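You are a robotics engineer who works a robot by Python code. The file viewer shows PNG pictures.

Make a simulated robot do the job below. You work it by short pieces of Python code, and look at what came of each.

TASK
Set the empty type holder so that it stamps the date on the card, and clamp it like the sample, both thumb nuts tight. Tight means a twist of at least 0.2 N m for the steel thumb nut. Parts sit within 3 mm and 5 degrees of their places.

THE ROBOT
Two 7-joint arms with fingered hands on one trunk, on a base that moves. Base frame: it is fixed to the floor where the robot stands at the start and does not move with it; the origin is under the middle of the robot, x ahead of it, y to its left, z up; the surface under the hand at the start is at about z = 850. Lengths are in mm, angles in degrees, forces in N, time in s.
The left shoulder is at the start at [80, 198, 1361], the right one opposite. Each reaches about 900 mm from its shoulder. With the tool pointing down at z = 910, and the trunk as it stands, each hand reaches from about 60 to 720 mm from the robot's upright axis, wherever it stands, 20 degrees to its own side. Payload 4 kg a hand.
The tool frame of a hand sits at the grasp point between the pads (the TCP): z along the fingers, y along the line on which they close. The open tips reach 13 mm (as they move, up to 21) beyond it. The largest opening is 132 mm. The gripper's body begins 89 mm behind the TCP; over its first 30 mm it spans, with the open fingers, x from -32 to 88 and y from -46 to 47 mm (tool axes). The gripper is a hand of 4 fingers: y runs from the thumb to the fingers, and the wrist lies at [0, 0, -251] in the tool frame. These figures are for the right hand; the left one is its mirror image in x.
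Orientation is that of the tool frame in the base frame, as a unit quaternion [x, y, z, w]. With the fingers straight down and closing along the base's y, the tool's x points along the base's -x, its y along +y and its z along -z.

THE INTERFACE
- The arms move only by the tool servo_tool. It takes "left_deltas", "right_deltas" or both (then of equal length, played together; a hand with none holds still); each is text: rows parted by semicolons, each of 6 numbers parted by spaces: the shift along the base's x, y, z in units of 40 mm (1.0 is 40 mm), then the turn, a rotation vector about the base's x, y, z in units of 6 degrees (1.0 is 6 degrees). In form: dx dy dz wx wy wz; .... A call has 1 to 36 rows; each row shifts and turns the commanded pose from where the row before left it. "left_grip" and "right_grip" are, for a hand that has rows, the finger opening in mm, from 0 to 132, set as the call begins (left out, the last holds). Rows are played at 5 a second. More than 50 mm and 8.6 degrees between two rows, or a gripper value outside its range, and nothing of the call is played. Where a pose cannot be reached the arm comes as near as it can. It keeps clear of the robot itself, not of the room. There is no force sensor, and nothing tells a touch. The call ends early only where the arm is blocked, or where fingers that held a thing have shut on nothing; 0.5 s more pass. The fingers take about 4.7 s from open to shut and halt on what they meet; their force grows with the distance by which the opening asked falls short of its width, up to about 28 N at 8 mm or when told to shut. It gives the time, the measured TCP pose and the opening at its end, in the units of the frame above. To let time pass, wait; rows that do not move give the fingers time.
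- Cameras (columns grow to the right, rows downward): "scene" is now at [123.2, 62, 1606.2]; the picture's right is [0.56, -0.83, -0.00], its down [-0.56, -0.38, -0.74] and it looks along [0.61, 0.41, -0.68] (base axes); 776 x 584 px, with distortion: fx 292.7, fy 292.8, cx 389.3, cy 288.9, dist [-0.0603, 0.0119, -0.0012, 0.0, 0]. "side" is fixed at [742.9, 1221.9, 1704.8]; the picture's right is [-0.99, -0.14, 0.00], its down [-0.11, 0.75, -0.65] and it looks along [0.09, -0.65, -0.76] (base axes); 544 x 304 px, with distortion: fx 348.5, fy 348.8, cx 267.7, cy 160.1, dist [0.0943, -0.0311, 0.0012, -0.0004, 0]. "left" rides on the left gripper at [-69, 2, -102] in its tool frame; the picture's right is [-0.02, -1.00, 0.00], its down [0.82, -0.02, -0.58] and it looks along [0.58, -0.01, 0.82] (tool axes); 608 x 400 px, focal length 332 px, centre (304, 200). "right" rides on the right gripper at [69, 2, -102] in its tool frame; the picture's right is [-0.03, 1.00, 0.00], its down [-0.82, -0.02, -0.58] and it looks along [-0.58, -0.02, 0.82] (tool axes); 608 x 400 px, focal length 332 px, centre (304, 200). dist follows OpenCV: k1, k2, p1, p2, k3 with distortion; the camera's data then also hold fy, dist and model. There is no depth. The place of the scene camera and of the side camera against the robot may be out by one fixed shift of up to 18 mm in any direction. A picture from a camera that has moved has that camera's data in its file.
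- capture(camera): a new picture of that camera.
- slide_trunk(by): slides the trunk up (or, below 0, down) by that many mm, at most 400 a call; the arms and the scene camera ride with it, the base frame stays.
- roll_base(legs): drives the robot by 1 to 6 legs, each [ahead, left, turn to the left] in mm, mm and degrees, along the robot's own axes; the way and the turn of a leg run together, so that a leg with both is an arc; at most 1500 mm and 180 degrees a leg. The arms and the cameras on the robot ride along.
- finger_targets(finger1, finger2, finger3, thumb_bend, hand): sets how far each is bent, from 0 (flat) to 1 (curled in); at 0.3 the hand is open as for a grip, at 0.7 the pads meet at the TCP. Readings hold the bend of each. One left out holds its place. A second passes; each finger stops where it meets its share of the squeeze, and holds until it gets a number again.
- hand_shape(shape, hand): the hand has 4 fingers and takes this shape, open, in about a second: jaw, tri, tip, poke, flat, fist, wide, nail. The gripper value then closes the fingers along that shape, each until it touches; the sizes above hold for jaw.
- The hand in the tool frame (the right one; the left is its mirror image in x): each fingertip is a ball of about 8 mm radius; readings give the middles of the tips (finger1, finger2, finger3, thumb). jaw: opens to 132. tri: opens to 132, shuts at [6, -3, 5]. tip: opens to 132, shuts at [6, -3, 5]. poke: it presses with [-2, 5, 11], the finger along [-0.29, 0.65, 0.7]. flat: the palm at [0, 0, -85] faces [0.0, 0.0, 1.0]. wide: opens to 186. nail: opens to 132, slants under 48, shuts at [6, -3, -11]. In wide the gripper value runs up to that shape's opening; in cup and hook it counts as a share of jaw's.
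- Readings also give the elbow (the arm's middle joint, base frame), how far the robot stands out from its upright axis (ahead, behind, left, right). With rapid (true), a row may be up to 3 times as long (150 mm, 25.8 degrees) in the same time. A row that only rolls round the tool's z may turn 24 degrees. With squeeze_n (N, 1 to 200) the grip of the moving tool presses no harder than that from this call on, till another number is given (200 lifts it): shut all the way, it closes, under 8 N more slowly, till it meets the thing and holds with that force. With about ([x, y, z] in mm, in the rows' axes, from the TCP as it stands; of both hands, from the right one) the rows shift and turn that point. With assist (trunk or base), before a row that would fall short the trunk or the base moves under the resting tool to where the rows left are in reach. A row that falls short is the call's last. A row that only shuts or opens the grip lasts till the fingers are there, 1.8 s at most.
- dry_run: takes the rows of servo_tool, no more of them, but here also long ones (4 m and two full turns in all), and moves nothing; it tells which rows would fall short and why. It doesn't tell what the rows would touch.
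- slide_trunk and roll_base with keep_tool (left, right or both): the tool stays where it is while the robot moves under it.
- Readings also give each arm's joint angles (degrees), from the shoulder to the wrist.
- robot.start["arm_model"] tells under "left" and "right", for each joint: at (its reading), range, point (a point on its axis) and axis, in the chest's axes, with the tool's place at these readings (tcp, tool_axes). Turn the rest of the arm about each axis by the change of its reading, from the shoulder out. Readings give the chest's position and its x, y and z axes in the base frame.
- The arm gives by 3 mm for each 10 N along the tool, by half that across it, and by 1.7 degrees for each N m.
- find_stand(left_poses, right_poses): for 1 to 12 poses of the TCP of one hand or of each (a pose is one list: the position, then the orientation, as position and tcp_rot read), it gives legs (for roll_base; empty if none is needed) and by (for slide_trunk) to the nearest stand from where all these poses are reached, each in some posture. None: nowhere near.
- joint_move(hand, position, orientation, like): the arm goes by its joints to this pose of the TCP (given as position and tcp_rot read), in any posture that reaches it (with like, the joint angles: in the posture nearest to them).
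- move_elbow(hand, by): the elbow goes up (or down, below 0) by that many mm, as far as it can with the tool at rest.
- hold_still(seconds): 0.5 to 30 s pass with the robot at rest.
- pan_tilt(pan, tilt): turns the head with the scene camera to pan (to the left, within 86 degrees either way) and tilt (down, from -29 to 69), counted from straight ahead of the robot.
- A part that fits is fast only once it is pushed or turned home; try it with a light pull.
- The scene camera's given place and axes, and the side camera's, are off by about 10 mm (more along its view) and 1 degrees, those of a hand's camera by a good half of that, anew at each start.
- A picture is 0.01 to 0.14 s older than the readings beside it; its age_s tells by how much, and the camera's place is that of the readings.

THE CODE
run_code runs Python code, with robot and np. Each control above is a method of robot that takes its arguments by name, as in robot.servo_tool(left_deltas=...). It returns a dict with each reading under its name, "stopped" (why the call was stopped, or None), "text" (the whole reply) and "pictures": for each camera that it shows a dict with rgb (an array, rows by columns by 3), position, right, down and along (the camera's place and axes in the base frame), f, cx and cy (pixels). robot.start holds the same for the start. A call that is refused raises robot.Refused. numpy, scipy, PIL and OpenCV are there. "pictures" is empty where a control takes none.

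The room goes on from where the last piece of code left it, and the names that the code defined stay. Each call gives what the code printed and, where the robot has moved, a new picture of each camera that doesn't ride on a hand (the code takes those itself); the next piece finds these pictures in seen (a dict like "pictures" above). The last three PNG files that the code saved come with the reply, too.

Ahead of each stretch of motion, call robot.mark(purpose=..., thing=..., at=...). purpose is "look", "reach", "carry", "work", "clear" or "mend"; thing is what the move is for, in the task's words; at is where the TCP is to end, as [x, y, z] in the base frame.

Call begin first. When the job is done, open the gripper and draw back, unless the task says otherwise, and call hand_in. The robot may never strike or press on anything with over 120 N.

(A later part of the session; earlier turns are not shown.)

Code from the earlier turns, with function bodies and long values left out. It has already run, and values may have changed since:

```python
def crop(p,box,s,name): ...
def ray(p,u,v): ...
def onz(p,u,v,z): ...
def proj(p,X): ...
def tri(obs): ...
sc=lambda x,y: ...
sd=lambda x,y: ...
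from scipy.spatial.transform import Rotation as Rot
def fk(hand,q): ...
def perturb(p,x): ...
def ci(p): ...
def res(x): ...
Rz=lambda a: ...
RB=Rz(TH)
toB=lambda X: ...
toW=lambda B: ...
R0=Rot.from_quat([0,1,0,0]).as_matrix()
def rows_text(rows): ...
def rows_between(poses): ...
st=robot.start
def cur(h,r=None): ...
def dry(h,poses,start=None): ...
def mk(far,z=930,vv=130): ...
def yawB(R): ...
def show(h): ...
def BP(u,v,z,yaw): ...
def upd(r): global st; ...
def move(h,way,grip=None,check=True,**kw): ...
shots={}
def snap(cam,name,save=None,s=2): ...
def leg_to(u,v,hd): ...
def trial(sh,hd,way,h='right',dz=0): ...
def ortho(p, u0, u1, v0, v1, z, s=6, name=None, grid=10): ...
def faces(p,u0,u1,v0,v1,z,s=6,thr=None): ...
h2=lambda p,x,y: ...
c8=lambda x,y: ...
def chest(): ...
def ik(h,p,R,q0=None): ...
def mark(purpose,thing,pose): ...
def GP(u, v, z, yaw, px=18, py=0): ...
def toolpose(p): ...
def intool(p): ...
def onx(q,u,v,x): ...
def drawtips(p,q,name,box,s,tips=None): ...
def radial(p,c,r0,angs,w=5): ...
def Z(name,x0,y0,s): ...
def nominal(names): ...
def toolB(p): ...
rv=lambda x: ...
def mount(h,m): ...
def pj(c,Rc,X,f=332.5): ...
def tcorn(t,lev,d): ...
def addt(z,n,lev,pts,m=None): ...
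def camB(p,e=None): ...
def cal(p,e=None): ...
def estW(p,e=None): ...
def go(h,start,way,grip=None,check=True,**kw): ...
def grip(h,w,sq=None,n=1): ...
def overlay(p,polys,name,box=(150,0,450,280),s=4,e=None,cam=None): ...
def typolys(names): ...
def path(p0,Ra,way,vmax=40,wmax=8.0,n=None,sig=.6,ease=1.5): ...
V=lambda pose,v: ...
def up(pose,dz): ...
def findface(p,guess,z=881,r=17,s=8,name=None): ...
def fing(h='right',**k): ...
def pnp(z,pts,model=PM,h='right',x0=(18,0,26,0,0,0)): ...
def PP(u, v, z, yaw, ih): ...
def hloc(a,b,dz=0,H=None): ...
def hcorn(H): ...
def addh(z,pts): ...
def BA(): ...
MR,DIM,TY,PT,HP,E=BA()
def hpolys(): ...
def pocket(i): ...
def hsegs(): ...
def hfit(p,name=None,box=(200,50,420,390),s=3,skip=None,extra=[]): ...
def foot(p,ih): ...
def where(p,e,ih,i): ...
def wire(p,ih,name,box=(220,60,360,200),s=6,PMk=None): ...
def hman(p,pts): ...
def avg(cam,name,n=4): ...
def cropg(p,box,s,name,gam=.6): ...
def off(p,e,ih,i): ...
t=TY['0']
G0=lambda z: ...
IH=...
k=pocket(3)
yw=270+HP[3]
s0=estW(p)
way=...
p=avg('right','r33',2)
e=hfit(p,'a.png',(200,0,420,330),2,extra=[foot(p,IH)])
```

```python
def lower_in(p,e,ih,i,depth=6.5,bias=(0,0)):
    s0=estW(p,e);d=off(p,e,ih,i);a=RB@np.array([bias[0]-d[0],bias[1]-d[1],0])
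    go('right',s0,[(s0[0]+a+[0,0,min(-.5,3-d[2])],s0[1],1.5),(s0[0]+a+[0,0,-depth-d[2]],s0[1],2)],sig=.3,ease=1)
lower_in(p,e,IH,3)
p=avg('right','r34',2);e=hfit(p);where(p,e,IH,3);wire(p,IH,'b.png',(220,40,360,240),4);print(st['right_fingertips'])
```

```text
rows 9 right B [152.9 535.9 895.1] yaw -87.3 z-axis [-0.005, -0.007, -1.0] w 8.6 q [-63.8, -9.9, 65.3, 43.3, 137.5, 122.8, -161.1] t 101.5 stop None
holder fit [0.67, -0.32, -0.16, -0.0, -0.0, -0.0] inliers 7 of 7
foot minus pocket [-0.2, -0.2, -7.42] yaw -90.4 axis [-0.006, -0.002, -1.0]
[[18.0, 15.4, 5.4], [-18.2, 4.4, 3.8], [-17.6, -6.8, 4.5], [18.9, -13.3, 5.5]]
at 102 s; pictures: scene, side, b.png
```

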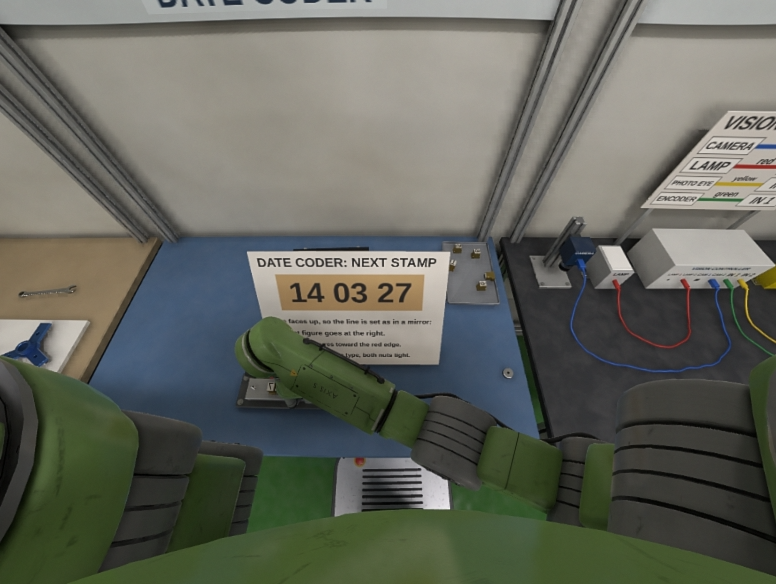

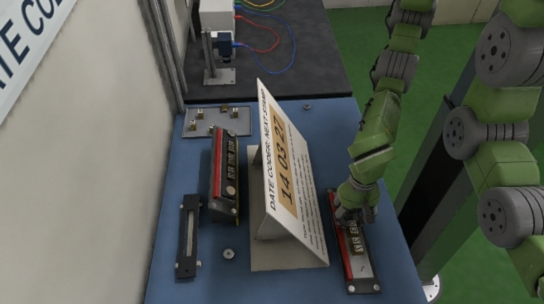

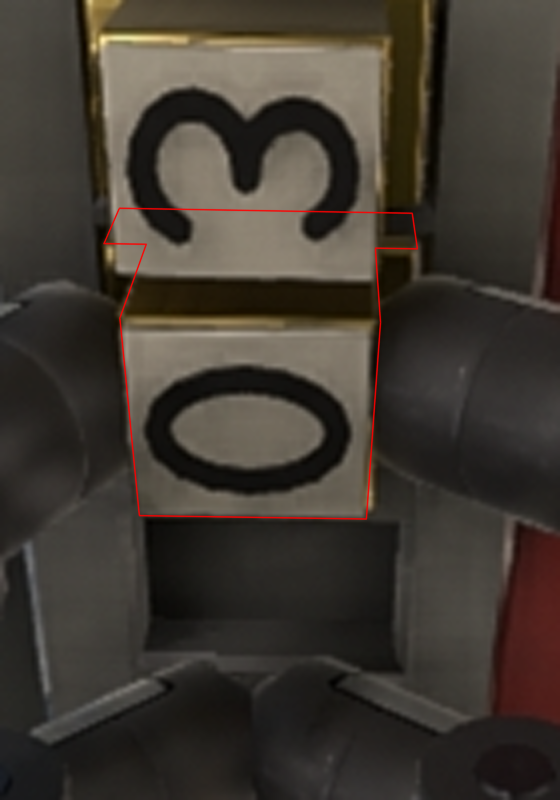

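```python
s0=estW(p,e);mark('clear','type 0',up(s0,30))
grip('right',29)
p=snap('right','r35');wire(p,IH,'b.png',(220,40,360,240),3)
t=TY['1'];yw=t[2];G1=lambda z:GP(t[0],t[1],z,yw);mark('reach','type 1',G1(880))
go('right',s0,[V(up(s0,12),5),(up(s0,42)[0],Rz(-14)@s0[1],14),BP(150,430,938,200),BP(155,260,932,120),BP(172,180,932,85),BP(230,120,932,55),BP(340,105,932,15)],vmax=36,wmax=8.5,n=36,ease=1.2) if False else None
way=[V(up(s0,12),5),V(up(s0,40),14),BP(150,430,938,215),BP(155,260,932,135),BP(172,180,932,100),BP(230,120,932,68),BP(340,105,932,30),BP(490,115,926,-14),V(G1(916),20),V(G1(901),6)]
ps=path(*s0,way,vmax=36,wmax=12);print(len(ps))
a=dict(right_deltas=rows_text(rows_between(ps)));print(robot.dry_run(**a)['text'])
rr=np.array(rows_between(ps));print(np.linalg.norm(rr[:,:3],axis=1)*40,np.linalg.norm(rr[:,3:],axis=1)*6)
```

```text
w 28.1 [[18.6, 22.2, 5.3], [-17.2, 22.2, 5.3], [-18.0, -21.3, 5.1], [19.3, -21.9, 5.1]] t 103.0 None
37
every row is in reach
right fingertips at the last pose, as now bent (base frame): [[1048.0, 446.0, 897.0], [1084.0, 440.0, 897.0], [1077.0, 396.0, 897.0], [1040.0, 402.0, 897.0]]
[ 1.7  4.6  6.4 11.  12.1 15.6 21.3 21.8 21.9 22.6 24.4 25.3 25.3 25.3 25.3 25.4 26.1 27.4 27.7 27.9 30.2 30.7 31.4 34.3 34.8 35.  35.6 35.7 35.2 29.8 21.6
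 19.3 13.1  6.1  5.4  2. ] [ 0.   0.   0.   0.   0.   9.7 11.9 11.9 11.9 11.9 11.9 11.9 11.9 11.9 11.9 11.9 11.9 11.9 11.9 11.9 11.9 11.9 11.9 11.9 11.9 11.3 10.4 10.4 10.4  8.9  2.6
  2.6  1.9  0.   0.   0. ]
at 103 s; pictures: scene, side, b.png
```

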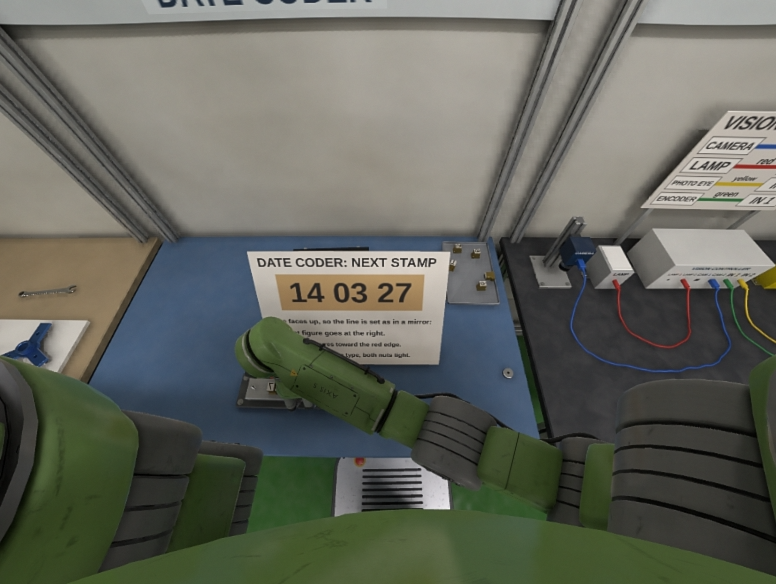

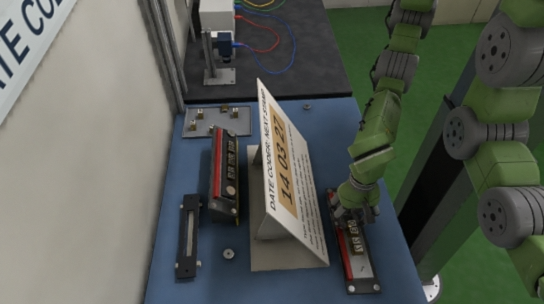

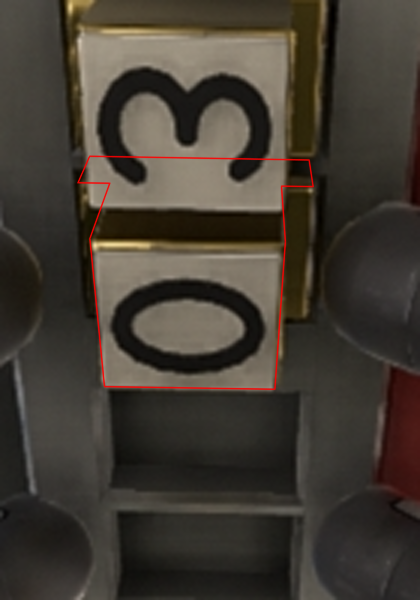

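```python
go('right',s0,[V(up(s0,12),5),V(up(s0,40),14),BP(150,430,938,225),BP(155,260,932,150),BP(172,180,932,115),BP(230,120,932,82),BP(340,105,932,35)],vmax=36,wmax=8.5)
p=snap('right','r36')
go('right',estW(p),[BP(490,115,926,-12),V(G1(916),18),V(G1(901),5)],vmax=32,wmax=8.5,grip=26)
p=snap('right','r37');overlay(p,typolys('9158'),'a.png',(0,0,608,400),2);findface(p,TY['1']);print(toolB(p)[0],toB(G1(901)[0]))
```

```text
rows 34 right B [341.1 104.5 933.3] yaw 34.8 z-axis [-0.007, 0.003, -1.0] w 28.3 q [6.1, -12.9, 48.4, 79.4, 114.1, 155.0, -16.6] t 110.3 stop None
rows 14 right B [536.6 147.9 900.3] yaw -21.7 z-axis [0.001, -0.003, -1.0] w 25.7 q [-0.2, 44.7, 1.9, 49.6, 139.9, 118.2, 72.2] t 113.5 stop None
face [521.9 152.6 -22.1] size 18.4 x 15.1
[537.3 147.5 899.8] [537.7 146.5 901. ]
at 113 s; pictures: scene, side, a.png
```

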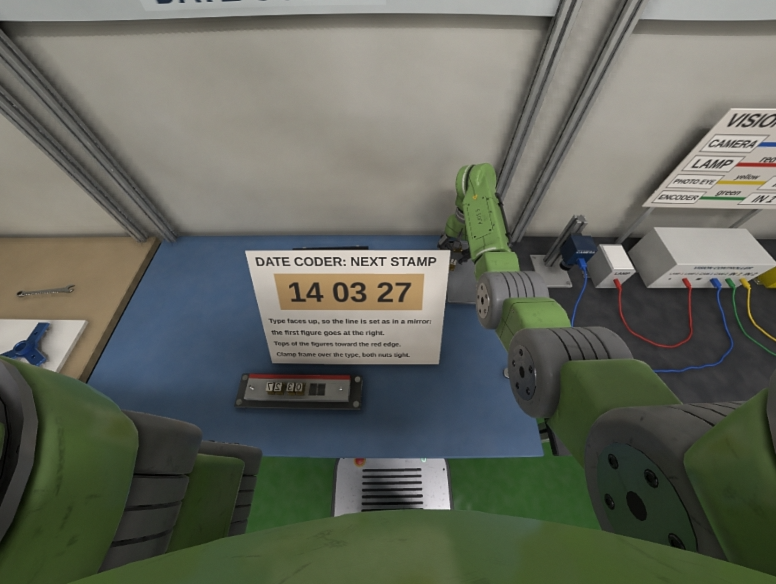

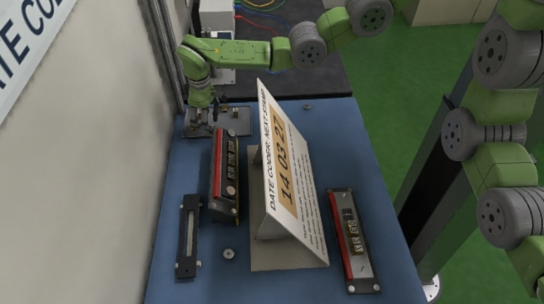

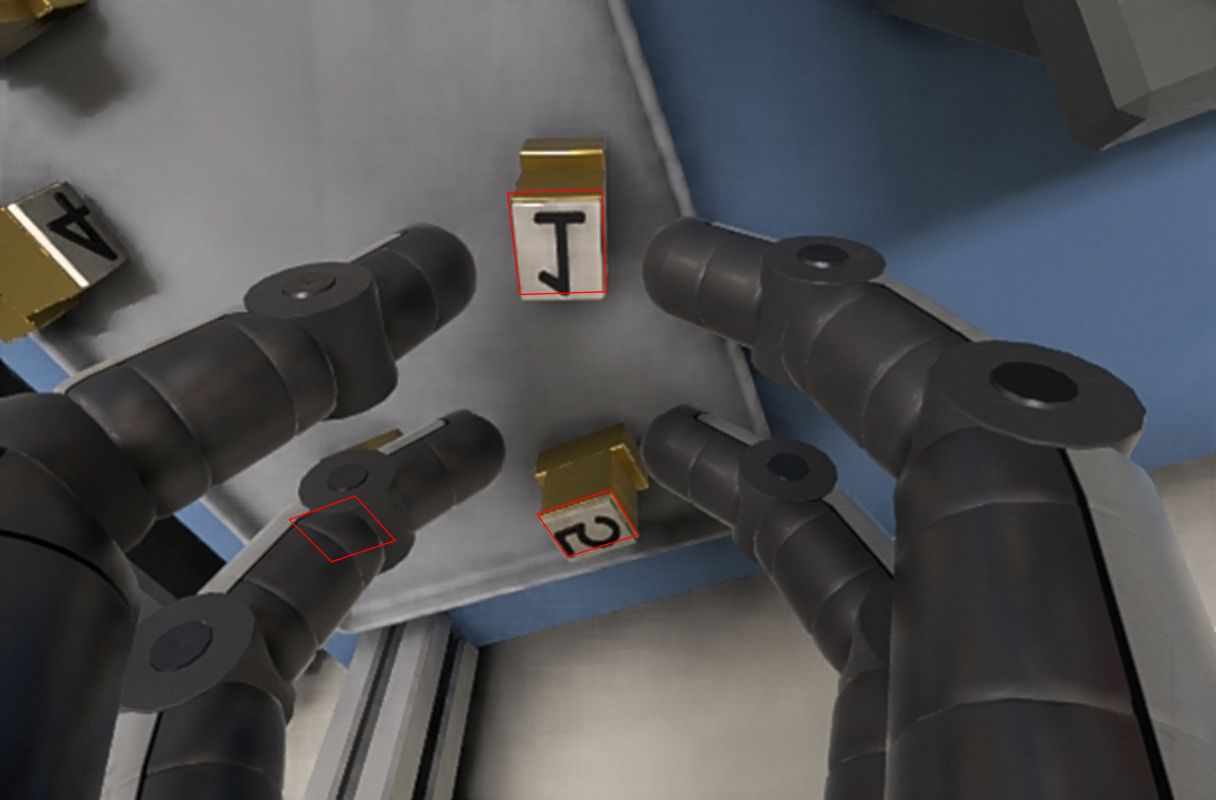

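```python
t=(521.8,152.6,-22.0);yw=t[2]
go('right',estW(p),[V(G1(894),2.6),V(G1(879.5),2.6)])
grip('right',0,10)
p=avg('right','r38',2);crop(p,(200,50,380,260),5,'a.png');print(toolB(p)[0])
```

```text
rows 10 right B [538.8 145.6 880.6] yaw -21.7 z-axis [-0.001, 0.004, -1.0] w 25.7 q [0.2, 46.5, -0.7, 46.5, 143.4, 112.6, 74.8] t 115.7 stop None
w 7.8 [[17.8, 14.8, 4.8], [-17.4, 5.8, 3.6], [-18.5, -5.2, 4.5], [18.9, -11.4, 4.7]] t 117.5 None
[538.2 145.8 879.9]
at 118 s; pictures: scene, side, a.png
```

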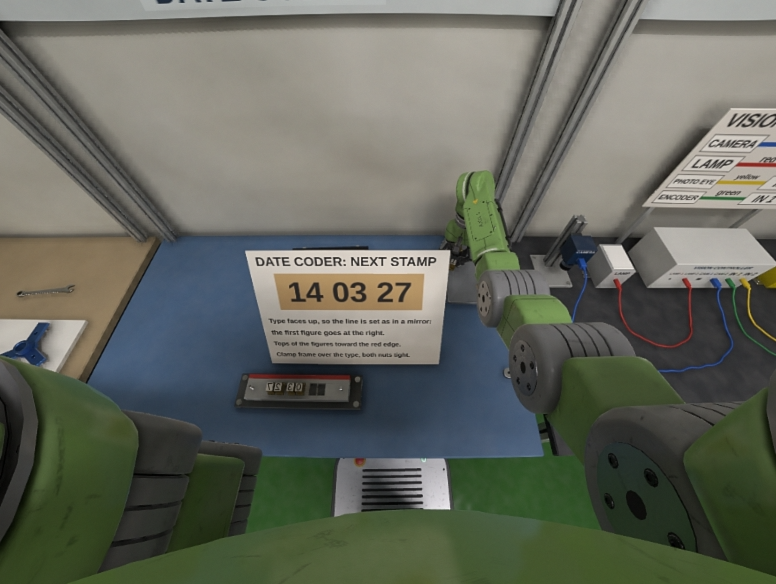

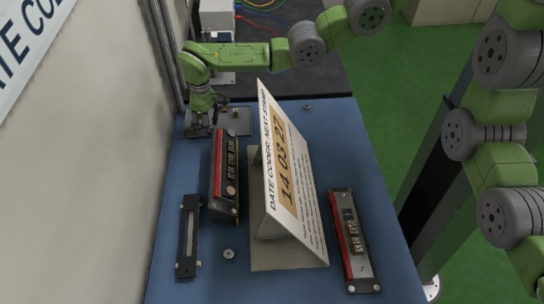

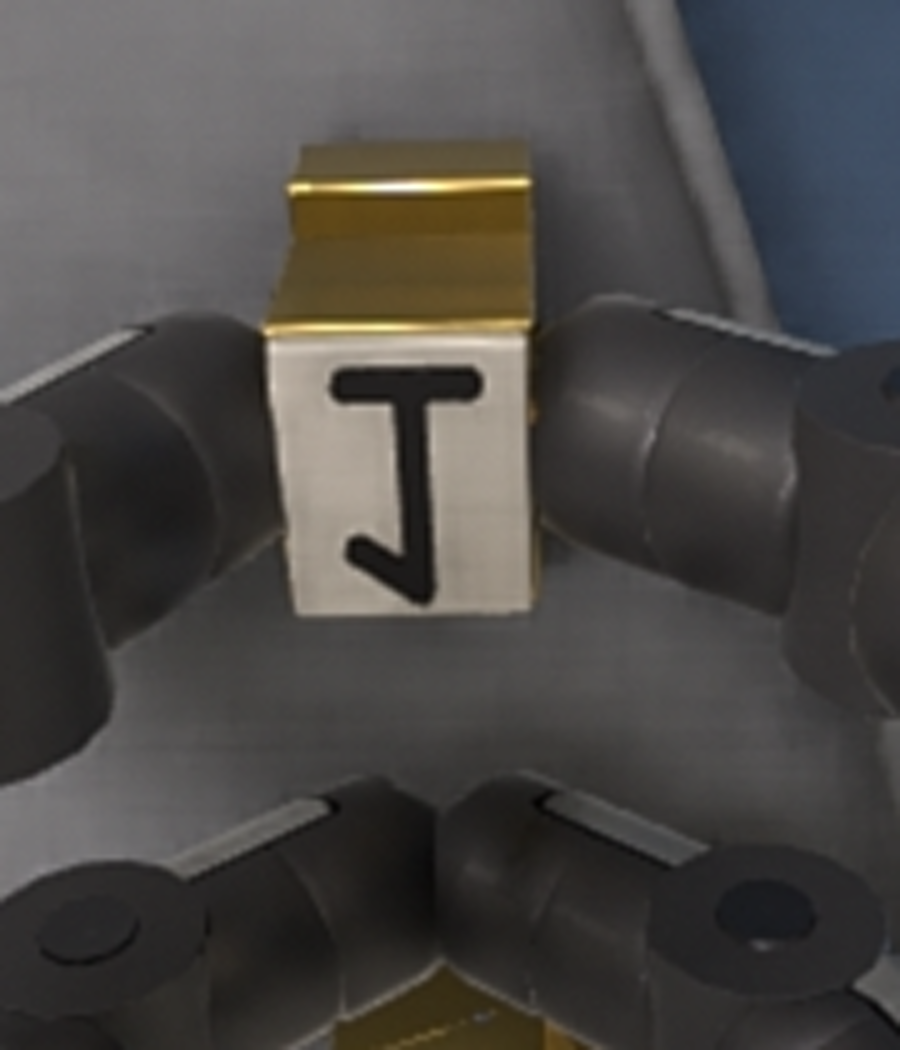

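```python
PM2={'bl':(13,-8,0),'br':(13,8,0),'fl':(13,-8,-9.5),'fr':(13,8,-9.5),'sl':(9.5,-8,-9.5),'sr':(9.5,8,-9.5),'tl':(9.5,-8,-25.8),'tr':(9.5,8,-25.8),'wl':(-8.9,-7.4,-27.7),'wr':(-8.9,7.4,-27.7)}
IH=pnp(Z('r38',200,50,5),dict(tl=(262,329),tr=(534,323),wl=(295,616),wr=(532,612),fl=(287,186),fr=(534,180),bl=(301,145),br=(532,141),sl=(294,238),sr=(534,232)),PM2)
k=pocket(1);yw=HP[3];s0=estW(p);mark('carry','type 1',PP(k[0],k[1],871,yw,IH))
way=[V(up(s0,12),3.5),V(up(s0,42),8),BP(480,118,928,-12),BP(330,112,930,5),BP(235,125,930,15),BP(178,180,932,22),BP(162,260,932,25),BP(168,420,945,8),V(PP(k[0],k[1]-2,914,yw,IH),26),V(PP(k[0],k[1]-1,897,yw,IH),7),V(PP(k[0],k[1]-.5,883.5,yw,IH),4.5)]
print(len(path(*s0,way,vmax=38,wmax=8.4)))
go('right',s0,way,vmax=38,wmax=8.4,n=36)
p=avg('right','r39',2);e=hfit(p,'a.png',(100,0,608,260),2.5);where(p,e,IH,1);wire(p,IH,'b.png',(200,30,380,200),5,PM2);print(st['right_fingertips'])
```

```text
in hand [17.9  1.2 25.7  0.1  0.2  1. ] rms 0.25 sd [0.1 0.1 0.4 0.3 0.3 0.3]
35
rows 36 right B [169.3 503.7 908.4] yaw 0.2 z-axis [0.004, -0.0, -1.0] w 7.7 q [-59.8, 4.0, 24.3, 86.4, 115.7, 152.7, 85.8] t 125.0 stop None
holder fit [-0.0, 0.1, -0.32, -0.0, 0.0, -0.01] inliers 12 of 13
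foot minus pocket [-0.71, -1.03, 4.63] yaw -0.8 axis [-0.0, -0.004, -1.0]
[[17.8, 14.8, 4.8], [-17.4, 5.8, 3.6], [-18.5, -5.2, 4.5], [18.9, -11.4, 4.7]]
at 125 s; pictures: scene, side, a.png, b.png
```

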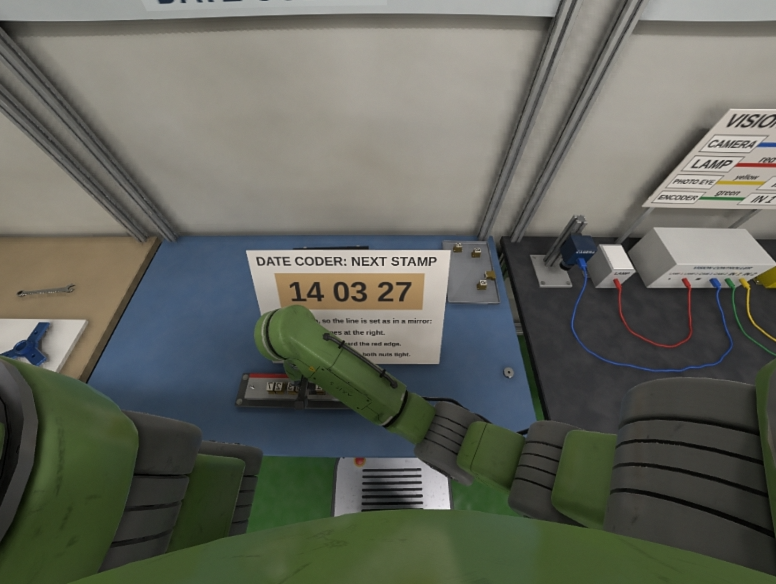

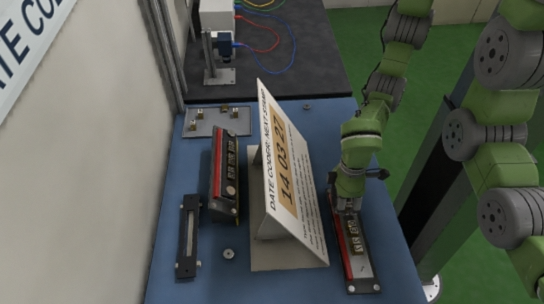

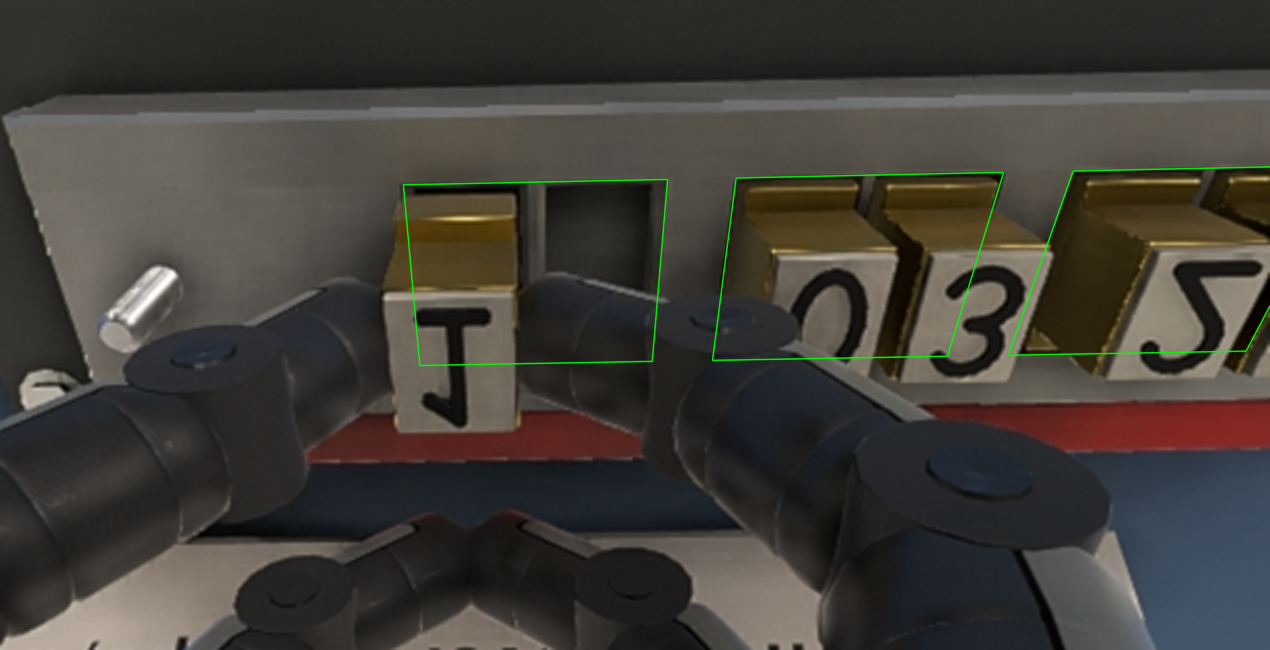

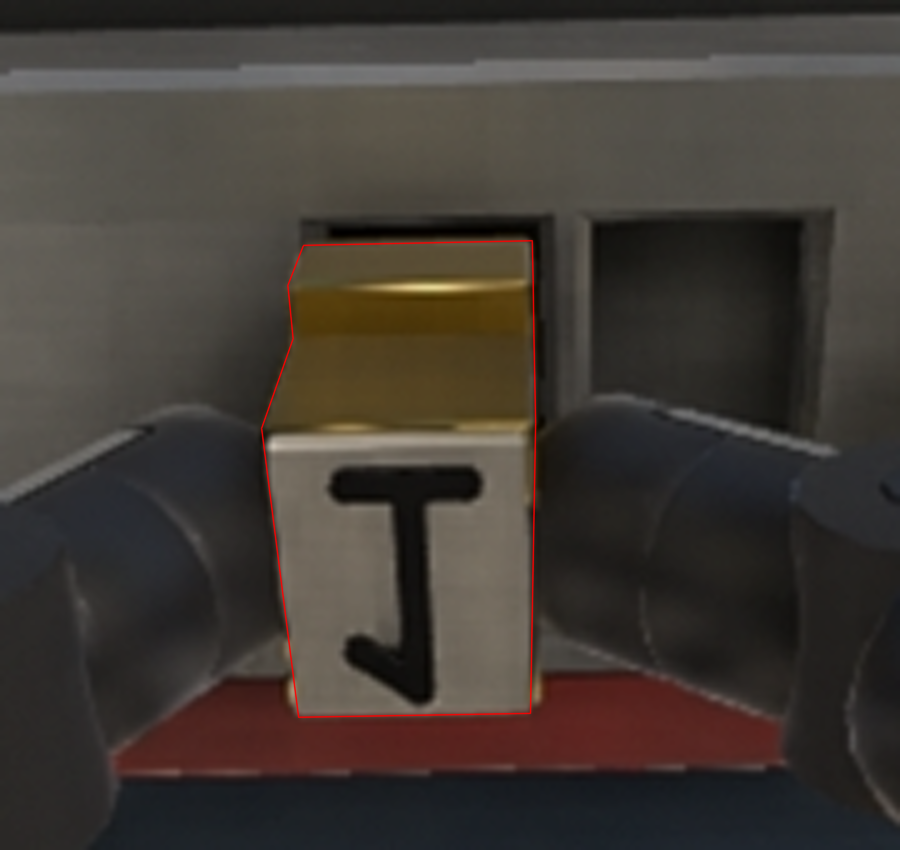

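```python
lower_in(p,e,IH,1)
p=avg('right','r40',2);e=hfit(p);where(p,e,IH,1);wire(p,IH,'b.png',(200,30,380,200),4,PM2);print(st['right_fingertips'])
crop(shots['r36'],(0,0,608,400),1.5,'a.png')
```

```text
rows 8 right B [172.6 504.9 898.8] yaw 0.2 z-axis [0.004, -0.0, -1.0] w 7.7 q [-59.8, 5.0, 21.6, 86.8, 118.6, 149.2, 88.7] t 126.9 stop None
holder fit [-0.85, -0.14, -0.19, 0.0, 0.0, -0.01] inliers 12 of 12
foot minus pocket [0.16, -0.21, -4.47] yaw -0.8 axis [0.001, -0.004, -1.0]
[[17.8, 14.8, 4.8], [-17.4, 5.8, 3.6], [-18.5, -5.2, 4.5], [18.9, -11.4, 4.7]]
at 127 s; pictures: scene, side, b.png, a.png
```

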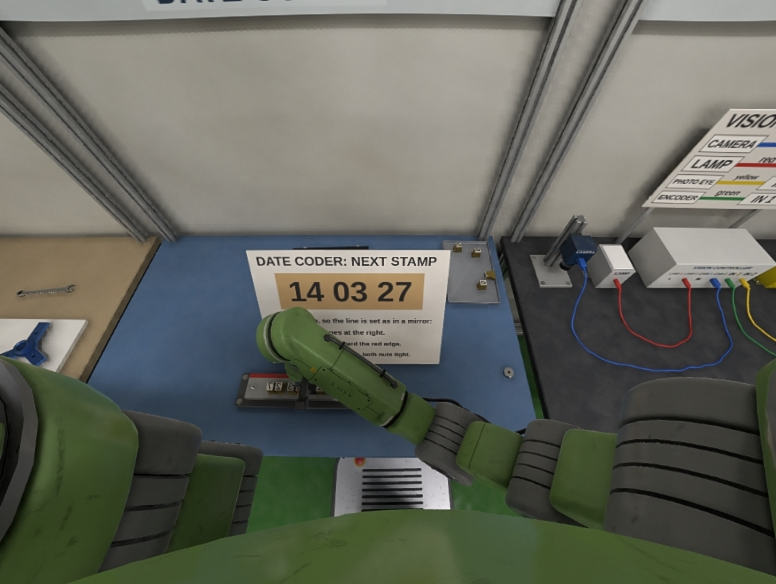

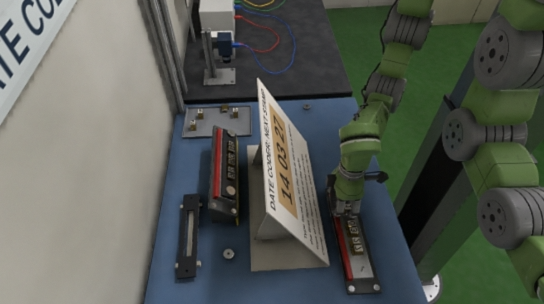

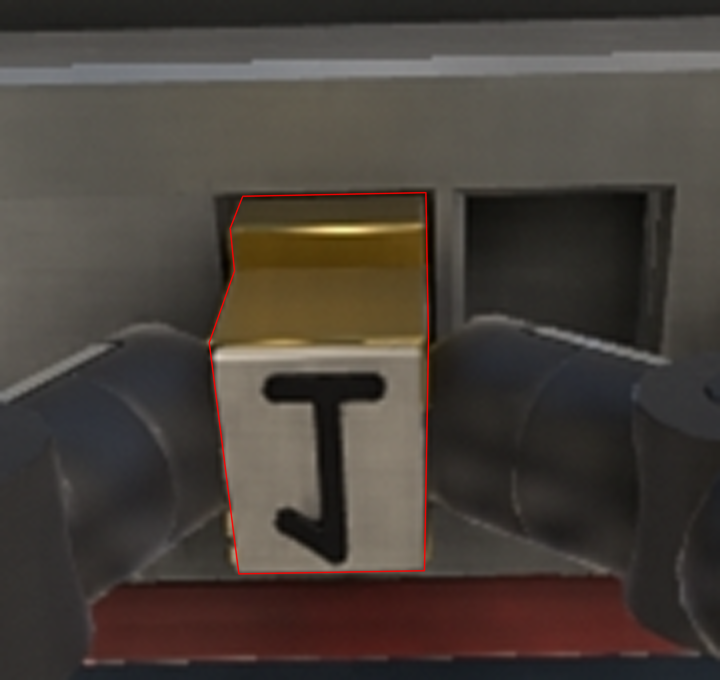

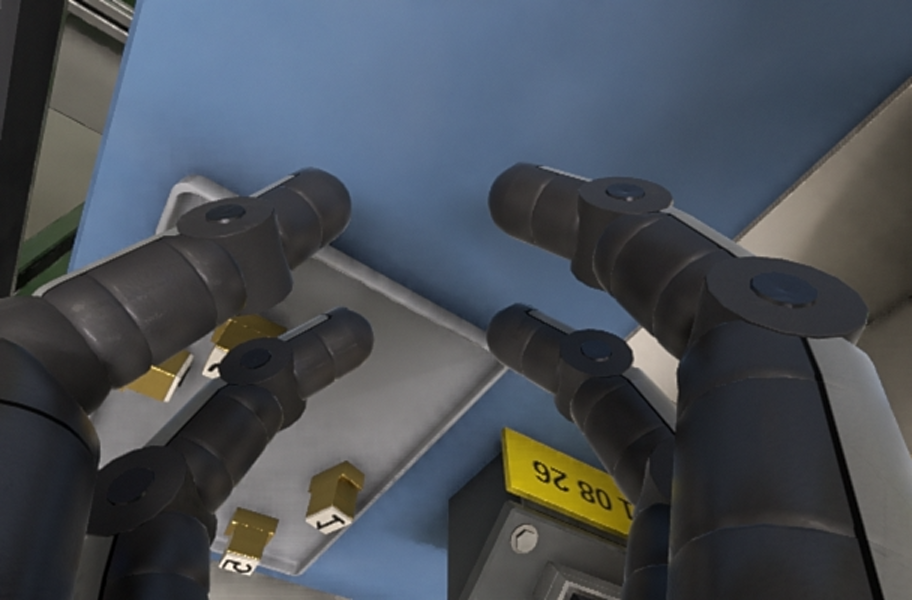

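```python
s0=estW(p,e);mark('clear','type 1',up(s0,30))
grip('right',26)
p=avg('right','r41',2);e=hfit(p);where(p,e,IH,1);s0=estW(p,e);wire(p,IH,'b.png',(200,30,608,200),3,PM2)
c=cal(shots['r9'],[-.9,1.2,0,0,0,0])
for n,b in [('base near',(18,81)),('flange near',(81,108)),('base far',(18,213)),('flange far',(78,233)),('top near',(177,171)),('top far',(167,254)),('pad far',(181,257))]: print(n,toB(onz(*h2(c,*b),870)))
c=cal(shots['r37']);print([toB(onz(*h2(c,*b),870)) for b in [(2,207),(78,290)]])
print(TY['9'],TY['8'],PT)
ortho(cal(shots['r9'],[-.9,1.2,0,0,0,0]),420,520,20,120,870,6,'a.png');
```

```text
w 24.7 [[17.7, 21.4, 4.5], [-17.8, 20.2, 5.2], [-18.1, -19.4, 4.6], [18.9, -21.1, 4.7]] t 128.2 None
holder fit [-0.8, -0.03, -0.36, 0.0, 0.0, -0.0] inliers 12 of 12
foot minus pocket [-0.12, -0.01, -5.14] yaw -0.8 axis [0.0, -0.003, -1.0]
base near [470.3  32.2 870. ]
flange near [470.4  42.  870. ]
base far [496.   31.5 870. ]
flange far [495.4  41.8 870. ]
top near [474.7  58.  870. ]
top far [492.7  57.8 870. ]
pad far [492.1  60.3 870. ]
[array([475.6,  57.2, 870. ]), array([494. ,  56.3, 870. ])]
(np.float64(445.8590284861471), np.float64(76.92502785601806), np.float64(89.5371806636722)) (np.float64(565.2846520105779), np.float64(73.20494664614844), np.float64(90.39293925702262)) {'nut1': array([193.8,  51.5, 855.3])}
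at 128 s; pictures: scene, side, b.png, a.png
```

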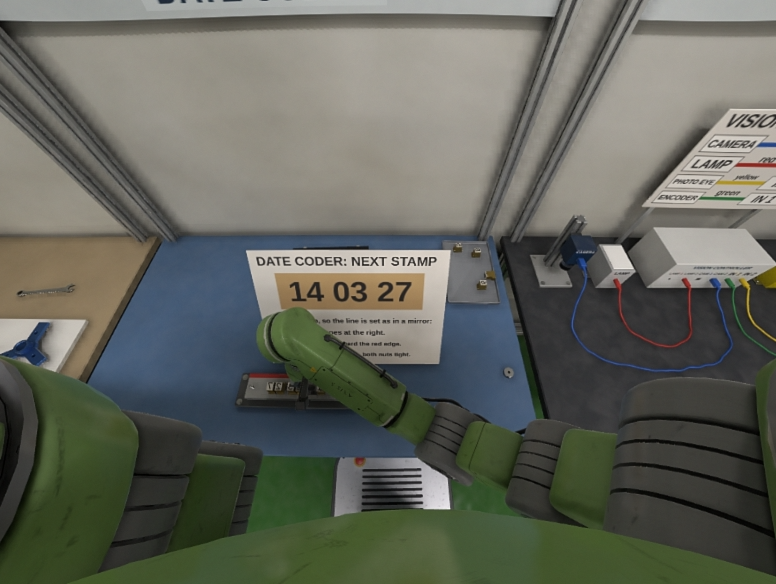

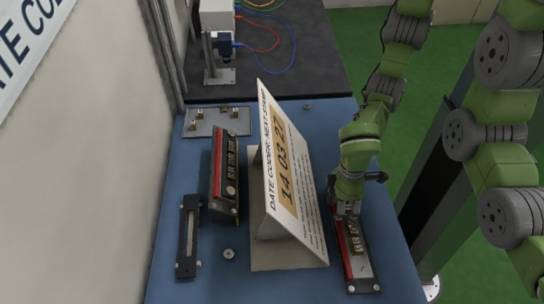

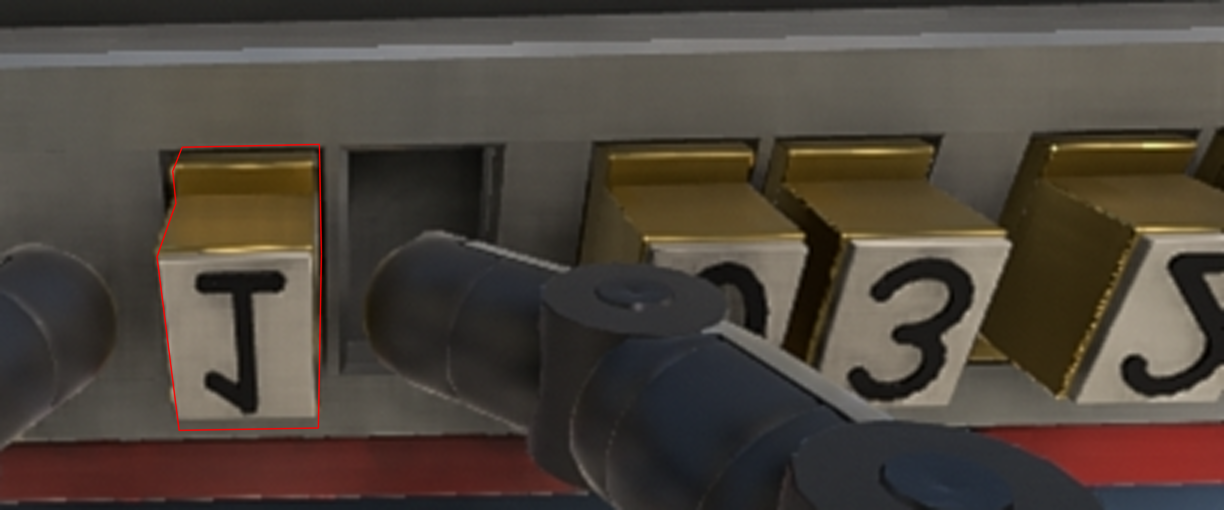

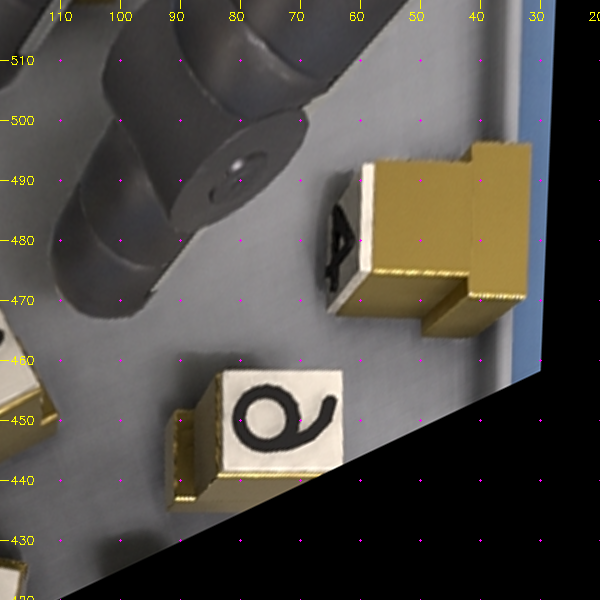

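```python
Rx=lambda a:Rot.from_euler('x',a,degrees=True).as_matrix()
def TP(u,v,z,th,yaw=0,pt=(-18,0,5)):
    R=RB@Rz(yaw)@Rx(th)@Rz(-90)@R0;return (toW([u,v,z])-R@np.array(pt,float),R)
w1=[V(up(s0,12),5),V(up(s0,40),14),BP(168,420,940,0),BP(160,260,935,-8),BP(172,175,935,-20),BP(230,110,935,-40),BP(340,80,940,-68),TP(483.6,51.5,915,-15,-1),V(TP(483.6,51.5,863,-15,-1),10)]
w2=[TP(483.6,51.5,915,-15,-1),TP(330,80,925,0),TP(230,130,930,10),TP(175,220,930,20),TP(155,380,935,48),TP(154,525.7,930,75),TP(154,525.7,891,75)]
q=st['right_joint angles']
for w in w1+w2:
    q,r=ik('right',w[0],w[1],q);c,C=chest();pts=fk('right',q)[2];print(toB(w[0]),q,'%.1f'%r,'wrist',toB(C@pts[5]+c),'elbow',toB(C@pts[3]+c))
print(dry('right',[w[:2] for w in w1+w2],s0)['text'])
```

```text
[171.3 505.2 910. ] [-59.5  -9.1  53.6  63.  127.9 137.2  97.7] 0.0 wrist [ 170.1  505.4 1161.3] elbow [  18.6  244.4 1103.7]
[171.3 505.2 938. ] [-59.5 -10.6  60.2  60.7 124.  142.6  93.7] 0.0 wrist [ 170.1  505.4 1189.3] elbow [  20.1  247.1 1117.4]
[168. 420. 940.] [-52.7 -30.7  70.5  71.7 122.2 145.1  85.2] 0.0 wrist [ 167.9  420.  1191.3] elbow [ -10.7  182.5 1113.4]
[160. 260. 935.] [-29.9 -66.   82.   88.5 131.7 132.1  79.9] 0.0 wrist [ 160.   260.  1186.3] elbow [-103.   106.7 1144.1]
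[172. 175. 935.] [ -8.2 -66.   76.1  95.8 130.  134.6  68.4] 0.0 wrist [ 172.   175.1 1186.3] elbow [-127.9  130.2 1136.5]
[230. 110. 935.] [  7.3 -54.1  80.3  80.9 128.5 136.7  71.5] 0.0 wrist [ 230.   110.1 1186.3] elbow [ -69.9  146.9 1130.6]
[340.  80. 940.] [  9.8 -20.6  67.1  64.1 123.4 143.6  91.9] 0.0 wrist [ 340.    80.1 1191.3] elbow [  45.8  129.  1117.2]
[483.9  70.2 915.2] [  1.2  19.4  39.4  39.3 123.3 121.3 136.4] 0.0 wrist [ 485.   135.3 1157.9] elbow [ 177.9  140.  1149.8]
[483.9  70.2 863.2] [  1.2  21.5  33.8  34.5 129.8 109.5 144.9] 0.0 wrist [ 485.   135.3 1105.9] elbow [ 179.9  140.  1142.1]
[483.9  70.2 915.2] [  1.2  19.4  39.7  39.  123.4 121.1 136.5] 0.0 wrist [ 485.   135.3 1157.9] elbow [ 177.9  140.  1150.4]
[330.  98. 930.] [  7.3 -23.3  66.   67.2 124.5 142.1 117.5] 0.0 wrist [ 330.    98.1 1181.3] elbow [  33.1  134.3 1110.8]
[230.  146.9 938. ] [  8.7 -52.5  78.1  82.2 136.3 140.4 120.7] 0.0 wrist [ 230.   103.3 1185.5] elbow [ -68.2  147.4 1125.7]
[175.  235.2 940.9] [ -1.3 -66.   75.9  94.4 154.1 129.2 140.1] 0.0 wrist [ 175.   149.3 1177. ] elbow [-129.5  140.8 1136.3]
[155.  388.3 951.7] [-19.6  -6.  -12.  144.  164.  142.3 162. ] 61.7 wrist [ 178.7  222.6 1176.4] elbow [ -73.3  131.2 1026.1]
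[154.  525.5 948.7] [-72.6 -15.1 -26.  128.  164.   11.8 275.7] 114.0 wrist [ 11.7 310.8 999.2] elbow [ -77.6   21.6 1051.8]
[154.  525.5 909.7] [-71.  -13.2 -26.  117.7 164.    0.2 281.6] 111.3 wrist [ 16.3 308.8 951.3] elbow [ -77.7   32.5 1047.7]
right hand would fall short: row 14, 15, 16 (row 14: joint 4, 5 at its end (1 is at the shoulder); short by 67.0 mm and 12.0 degrees; another posture of the arm reaches the last pose; with assist the robot looks for a place from which the rows are in reach)
right fingertips at the last pose, as now bent (base frame): [[623.0, 719.0, 926.0], [624.0, 710.0, 891.0], [585.0, 701.0, 891.0], [582.0, 710.0, 927.0]]
at 128 s; pictures: scene, side
```

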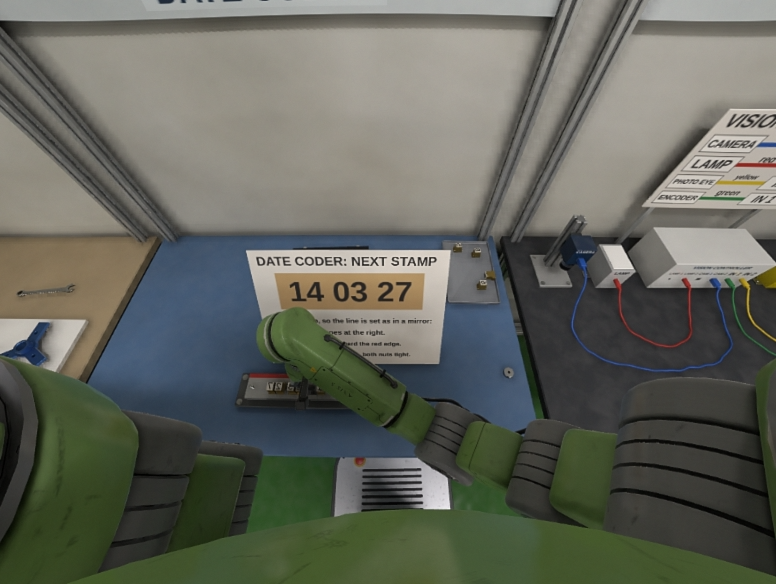

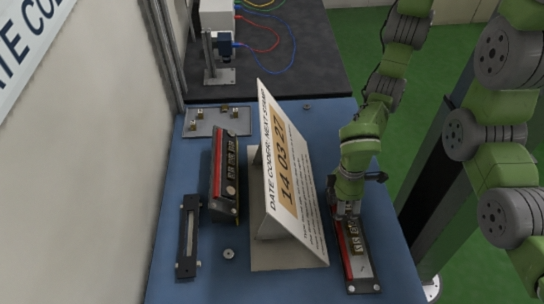

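```python
def track(ws,q,h='right'):
    c,C=chest()
    for w in ws:
        q,r=ik(h,w[0],w[1],q);pts=fk(h,q)[2];print(toB(w[0]),q,'%.1f'%r,'wrist',toB(C@pts[5]+c),'elbow',toB(C@pts[3]+c))
    return q
print('flipped');track(w1[2:]+w2,[-52,-30,70,70,60,-140,-50])
print('stand up on the bench')
w3=[TP(483.6,51.5,915,-15,-1),TP(400,50,925,5,20),TP(330,50,920,35,40),TP(310,50,910,55,50),TP(300,50,900,75,50),TP(300,50,870,75,50)]
track(w3,[1.2,19.4,39.7,39,123.4,121.1,136.5])
print(dry('right',[w[:2] for w in w1+w3],s0)['text'])
```

```text
flipped
[168. 420. 940.] [ -52.7  -31.1   71.2   71.    57.5 -144.5   20.5] 0.0 wrist [ 168.   420.  1191.3] elbow [ -10.9  182.2 1114.8]
[160. 260. 935.] [ -29.9  -66.    82.1   88.5   48.5 -132.1   -3.4] 0.0 wrist [ 160.   260.  1186.3] elbow [-102.9  106.8 1144.2]
[172. 175. 935.] [  -8.2  -66.    76.1   95.8   50.2 -134.6  -11.4] 0.0 wrist [ 172.   175.  1186.3] elbow [-127.8  130.2 1136.6]
[230. 110. 935.] [   7.3  -54.1   80.3   80.9   51.6 -136.7   -5.4] 0.0 wrist [ 230.   110.  1186.3] elbow [ -69.9  146.9 1130.5]
[340.  80. 940.] [   9.8  -20.6   67.1   64.1   56.7 -143.6   25.2] 0.0 wrist [ 340.    80.  1191.3] elbow [  45.9  128.9 1117.2]
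[483.9  70.2 915.2] [   1.2   19.6   39.    39.7   26.6 -121.4   39.7] 0.0 wrist [ 485.1  135.2 1157.9] elbow [ 178.   140.  1149.2]
[483.9  70.2 863.2] [   1.2   21.6   33.7   34.6   20.3 -109.5   35.4] 0.0 wrist [ 485.1  135.2 1105.9] elbow [ 180.   140.  1142.1]
[483.9  70.2 915.2] [   1.2   19.4   39.7   39.    26.4 -121.1   39.6] 0.0 wrist [ 485.1  135.2 1157.9] elbow [ 177.9  140.  1150.4]
[330.  98. 930.] [   7.3  -23.8   67.    66.3   55.1 -141.4   48.1] 0.0 wrist [ 330.    98.  1181.3] elbow [  32.7  134.3 1112.6]
[230.  146.9 938. ] [   8.7  -53.1   79.1   81.5   64.2 -139.6   48.5] 0.0 wrist [ 230.   103.3 1185.5] elbow [ -68.5  147.4 1127.9]
[175.  235.2 940.9] [  -1.3  -66.    75.9   94.3   67.1 -129.2   53. ] 0.0 wrist [ 175.   149.3 1177. ] elbow [-129.4  140.8 1136.3]
[155.  388.3 951.7] [-16.3 -66.   70.9  89.6  75.7 -97.   44.2] 0.0 wrist [ 155.   201.6 1119.9] elbow [-139.2  113.7 1131.3]
[154.  525.5 948.7] [-35.4 -50.5  64.3  66.1  95.6 -62.1  15.3] 0.0 wrist [ 154.   282.8 1013.7] elbow [ -84.8  111.1 1102.6]
[154.  525.5 909.7] [-35.4 -45.8  59.9  60.   99.6 -61.    7.8] 0.0 wrist [154.  282.8 974.7] elbow [ -76.3  117.2 1092.7]
stand up on the bench
[483.9  70.2 915.2] [  1.2  19.4  39.4  39.3 123.3 121.3 136.4] 0.0 wrist [ 485.   135.3 1157.9] elbow [ 177.9  140.  1149.8]
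[394.   66.4 931.5] [ 12.7  -1.8  54.8  54.5 128.6 142.6  93.1] 0.0 wrist [ 401.5   45.9 1181.9] elbow [ 106.8  110.9 1124. ]
[322.4  59.1 934.4] [ 23.4   7.   68.8  11.3 122.8 164.   46.5] 0.0 wrist [ 415.   -51.3 1140.3] elbow [ 136.4   67.8 1191.3]
[305.2  54.  927.6] [ 24.   59.2   2.    2.  120.6 164.   32. ] 14.9 wrist [ 477.1  -83.4 1059.5] elbow [ 242.3   19.5 1228.9]
[300.1  49.9 918.7] [ 26.   73.4 -22.4   2.  123.1 164.   30. ] 53.8 wrist [ 442.7  -89.3 1026.4] elbow [ 242.5    7.2 1238.6]
[300.1  49.9 888.7] [ 26.1  64.9 -13.4   2.  123.1 164.   30. ] 60.8 wrist [ 436.7  -87.3 1006.5] elbow [ 234.9   10.3 1216.7]
right hand would fall short: row 13, 14, 15 (row 13: joint 4, 6 at its end (1 is at the shoulder); short by 14.0 mm and 16.0 degrees; no clear posture reaches the last pose from here; it does with the base 450.0 mm ahead and 0.0 to the left; it does with the tool turned by [-14.0, -27.0, 0.0] degrees about the base axes; with assist the robot looks for a place from which the rows are in reach)
right fingertips at the last pose, as now bent (base frame): [[854.0, 297.0, 905.0], [862.0, 292.0, 870.0], [844.0, 256.0, 870.0], [835.0, 260.0, 906.0]]
at 128 s; pictures: scene, side
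```

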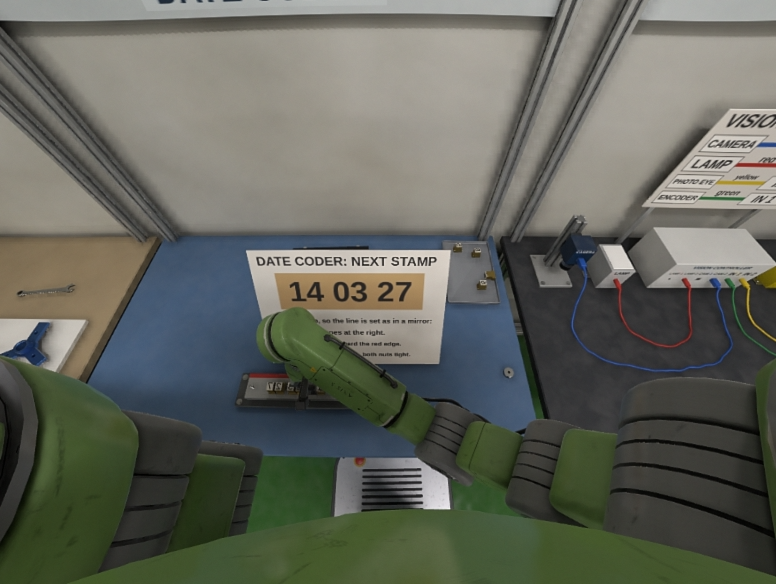

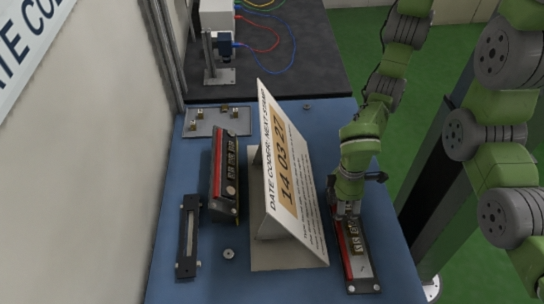

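```python
c,C=chest()
def qpose(q,h='right'):
    c,C=chest();a,B,pts,_=fk(h,q);return (C@a+c,C@B)
def qinfo(q,h='right'):
    c,C=chest();a,B,pts,_=fk(h,q);cam=a+B@np.array([80 if h=='right' else -80,0,-102]);print(np.array(q,float),'tcp',toB(C@a+c),'wrist',toB(C@pts[5]+c),'cam',toB(C@cam+c),'elbow',toB(C@pts[3]+c))
Q=[[8,-45,72,75,128,115,70],[8,-38,68,66,115,70,60],[8,-32,66,62,92,25,55],[8,-28,64,61,80,-15,50],[8,-20,62,59,55,-45,50],[6,-5,55,53,36,-85,47],[3,12,45,45,27,-120,44]]
for q in Q: qinfo(q)
w0=[V(up(s0,12),5),V(up(s0,40),14),BP(168,420,940,0),BP(160,260,935,-8),BP(172,175,935,-20),BP(230,110,938,-38)]
for dq in (0,-8,8):
    ws=w0+[qpose(np.array(q)+[0,0,0,dq,0,0,0]) for q in Q]+w1[-2:]+w2
    print(dq,dry('right',[w[:2] for w in ws],s0)['text'].split('\n')[0])
```

```text
[  8. -45.  72.  75. 128. 115.  70.] tcp [278.8  39.3 899.1] wrist [ 252.5  103.7 1140.6] cam [198.2 100.5 980.2] elbow [ -50.7  144.7 1111.9]
[  8. -38.  68.  66. 115.  70.  60.] tcp [396.5 -72.3 964. ] wrist [ 275.8  100.6 1100.8] cam [277.4 -31.9 995.2] elbow [ -28.7  141.7 1104.2]
[  8. -32.  66.  62.  92.  25.  55.] tcp [ 518.1  -24.4 1110.6] wrist [ 298.6   97.5 1099.1] cam [ 391.2  -40.6 1131.6] elbow [  -5.9  138.6 1102.5]
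[  8. -28.  64.  61.  80. -15.  50.] tcp [ 562.5  117.3 1119.8] wrist [ 312.7   95.6 1103. ] cam [ 460.1   66.8 1181.3] elbow [   8.2  136.7 1101. ]
[  8. -20.  62.  59.  55. -45.  50.] tcp [ 571.2  169.5 1054.3] wrist [ 344.3   91.3 1128.9] cam [ 498.2  154.6 1160.4] elbow [  40.6  132.3 1105.5]
[  6.  -5.  55.  53.  36. -85.  47.] tcp [534.2 133.2 940.7] wrist [ 400.    99.4 1150.5] cam [ 509.3  187.5 1055.7] elbow [  96.2  129.7 1116.5]
[   3.   12.   45.   45.   27. -120.   44.] tcp [477.6  58.8 924.2] wrist [ 460.4  119.8 1167.4] cam [ 482.6  160.5 1004.5] elbow [ 154.8  134.1 1138.7]
0 right hand would fall short: row 18 (row 18: the arm would meet the robot's body; short by 84.0 mm and 8.0 degrees; another posture of the arm reaches the last pose; with assist the robot looks for a place from which the rows are in reach)
-8 right hand would fall short: row 18 (row 18: the arm would meet the robot's body; short by 84.0 mm and 8.0 degrees; another posture of the arm reaches the last pose; with assist the robot looks for a place from which the rows are in reach)
8 right hand would fall short: row 18 (row 18: the arm would meet the robot's body; short by 84.0 mm and 8.0 degrees; another posture of the arm reaches the last pose; with assist the robot looks for a place from which the rows are in reach)
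at 128 s; pictures: scene, side
```

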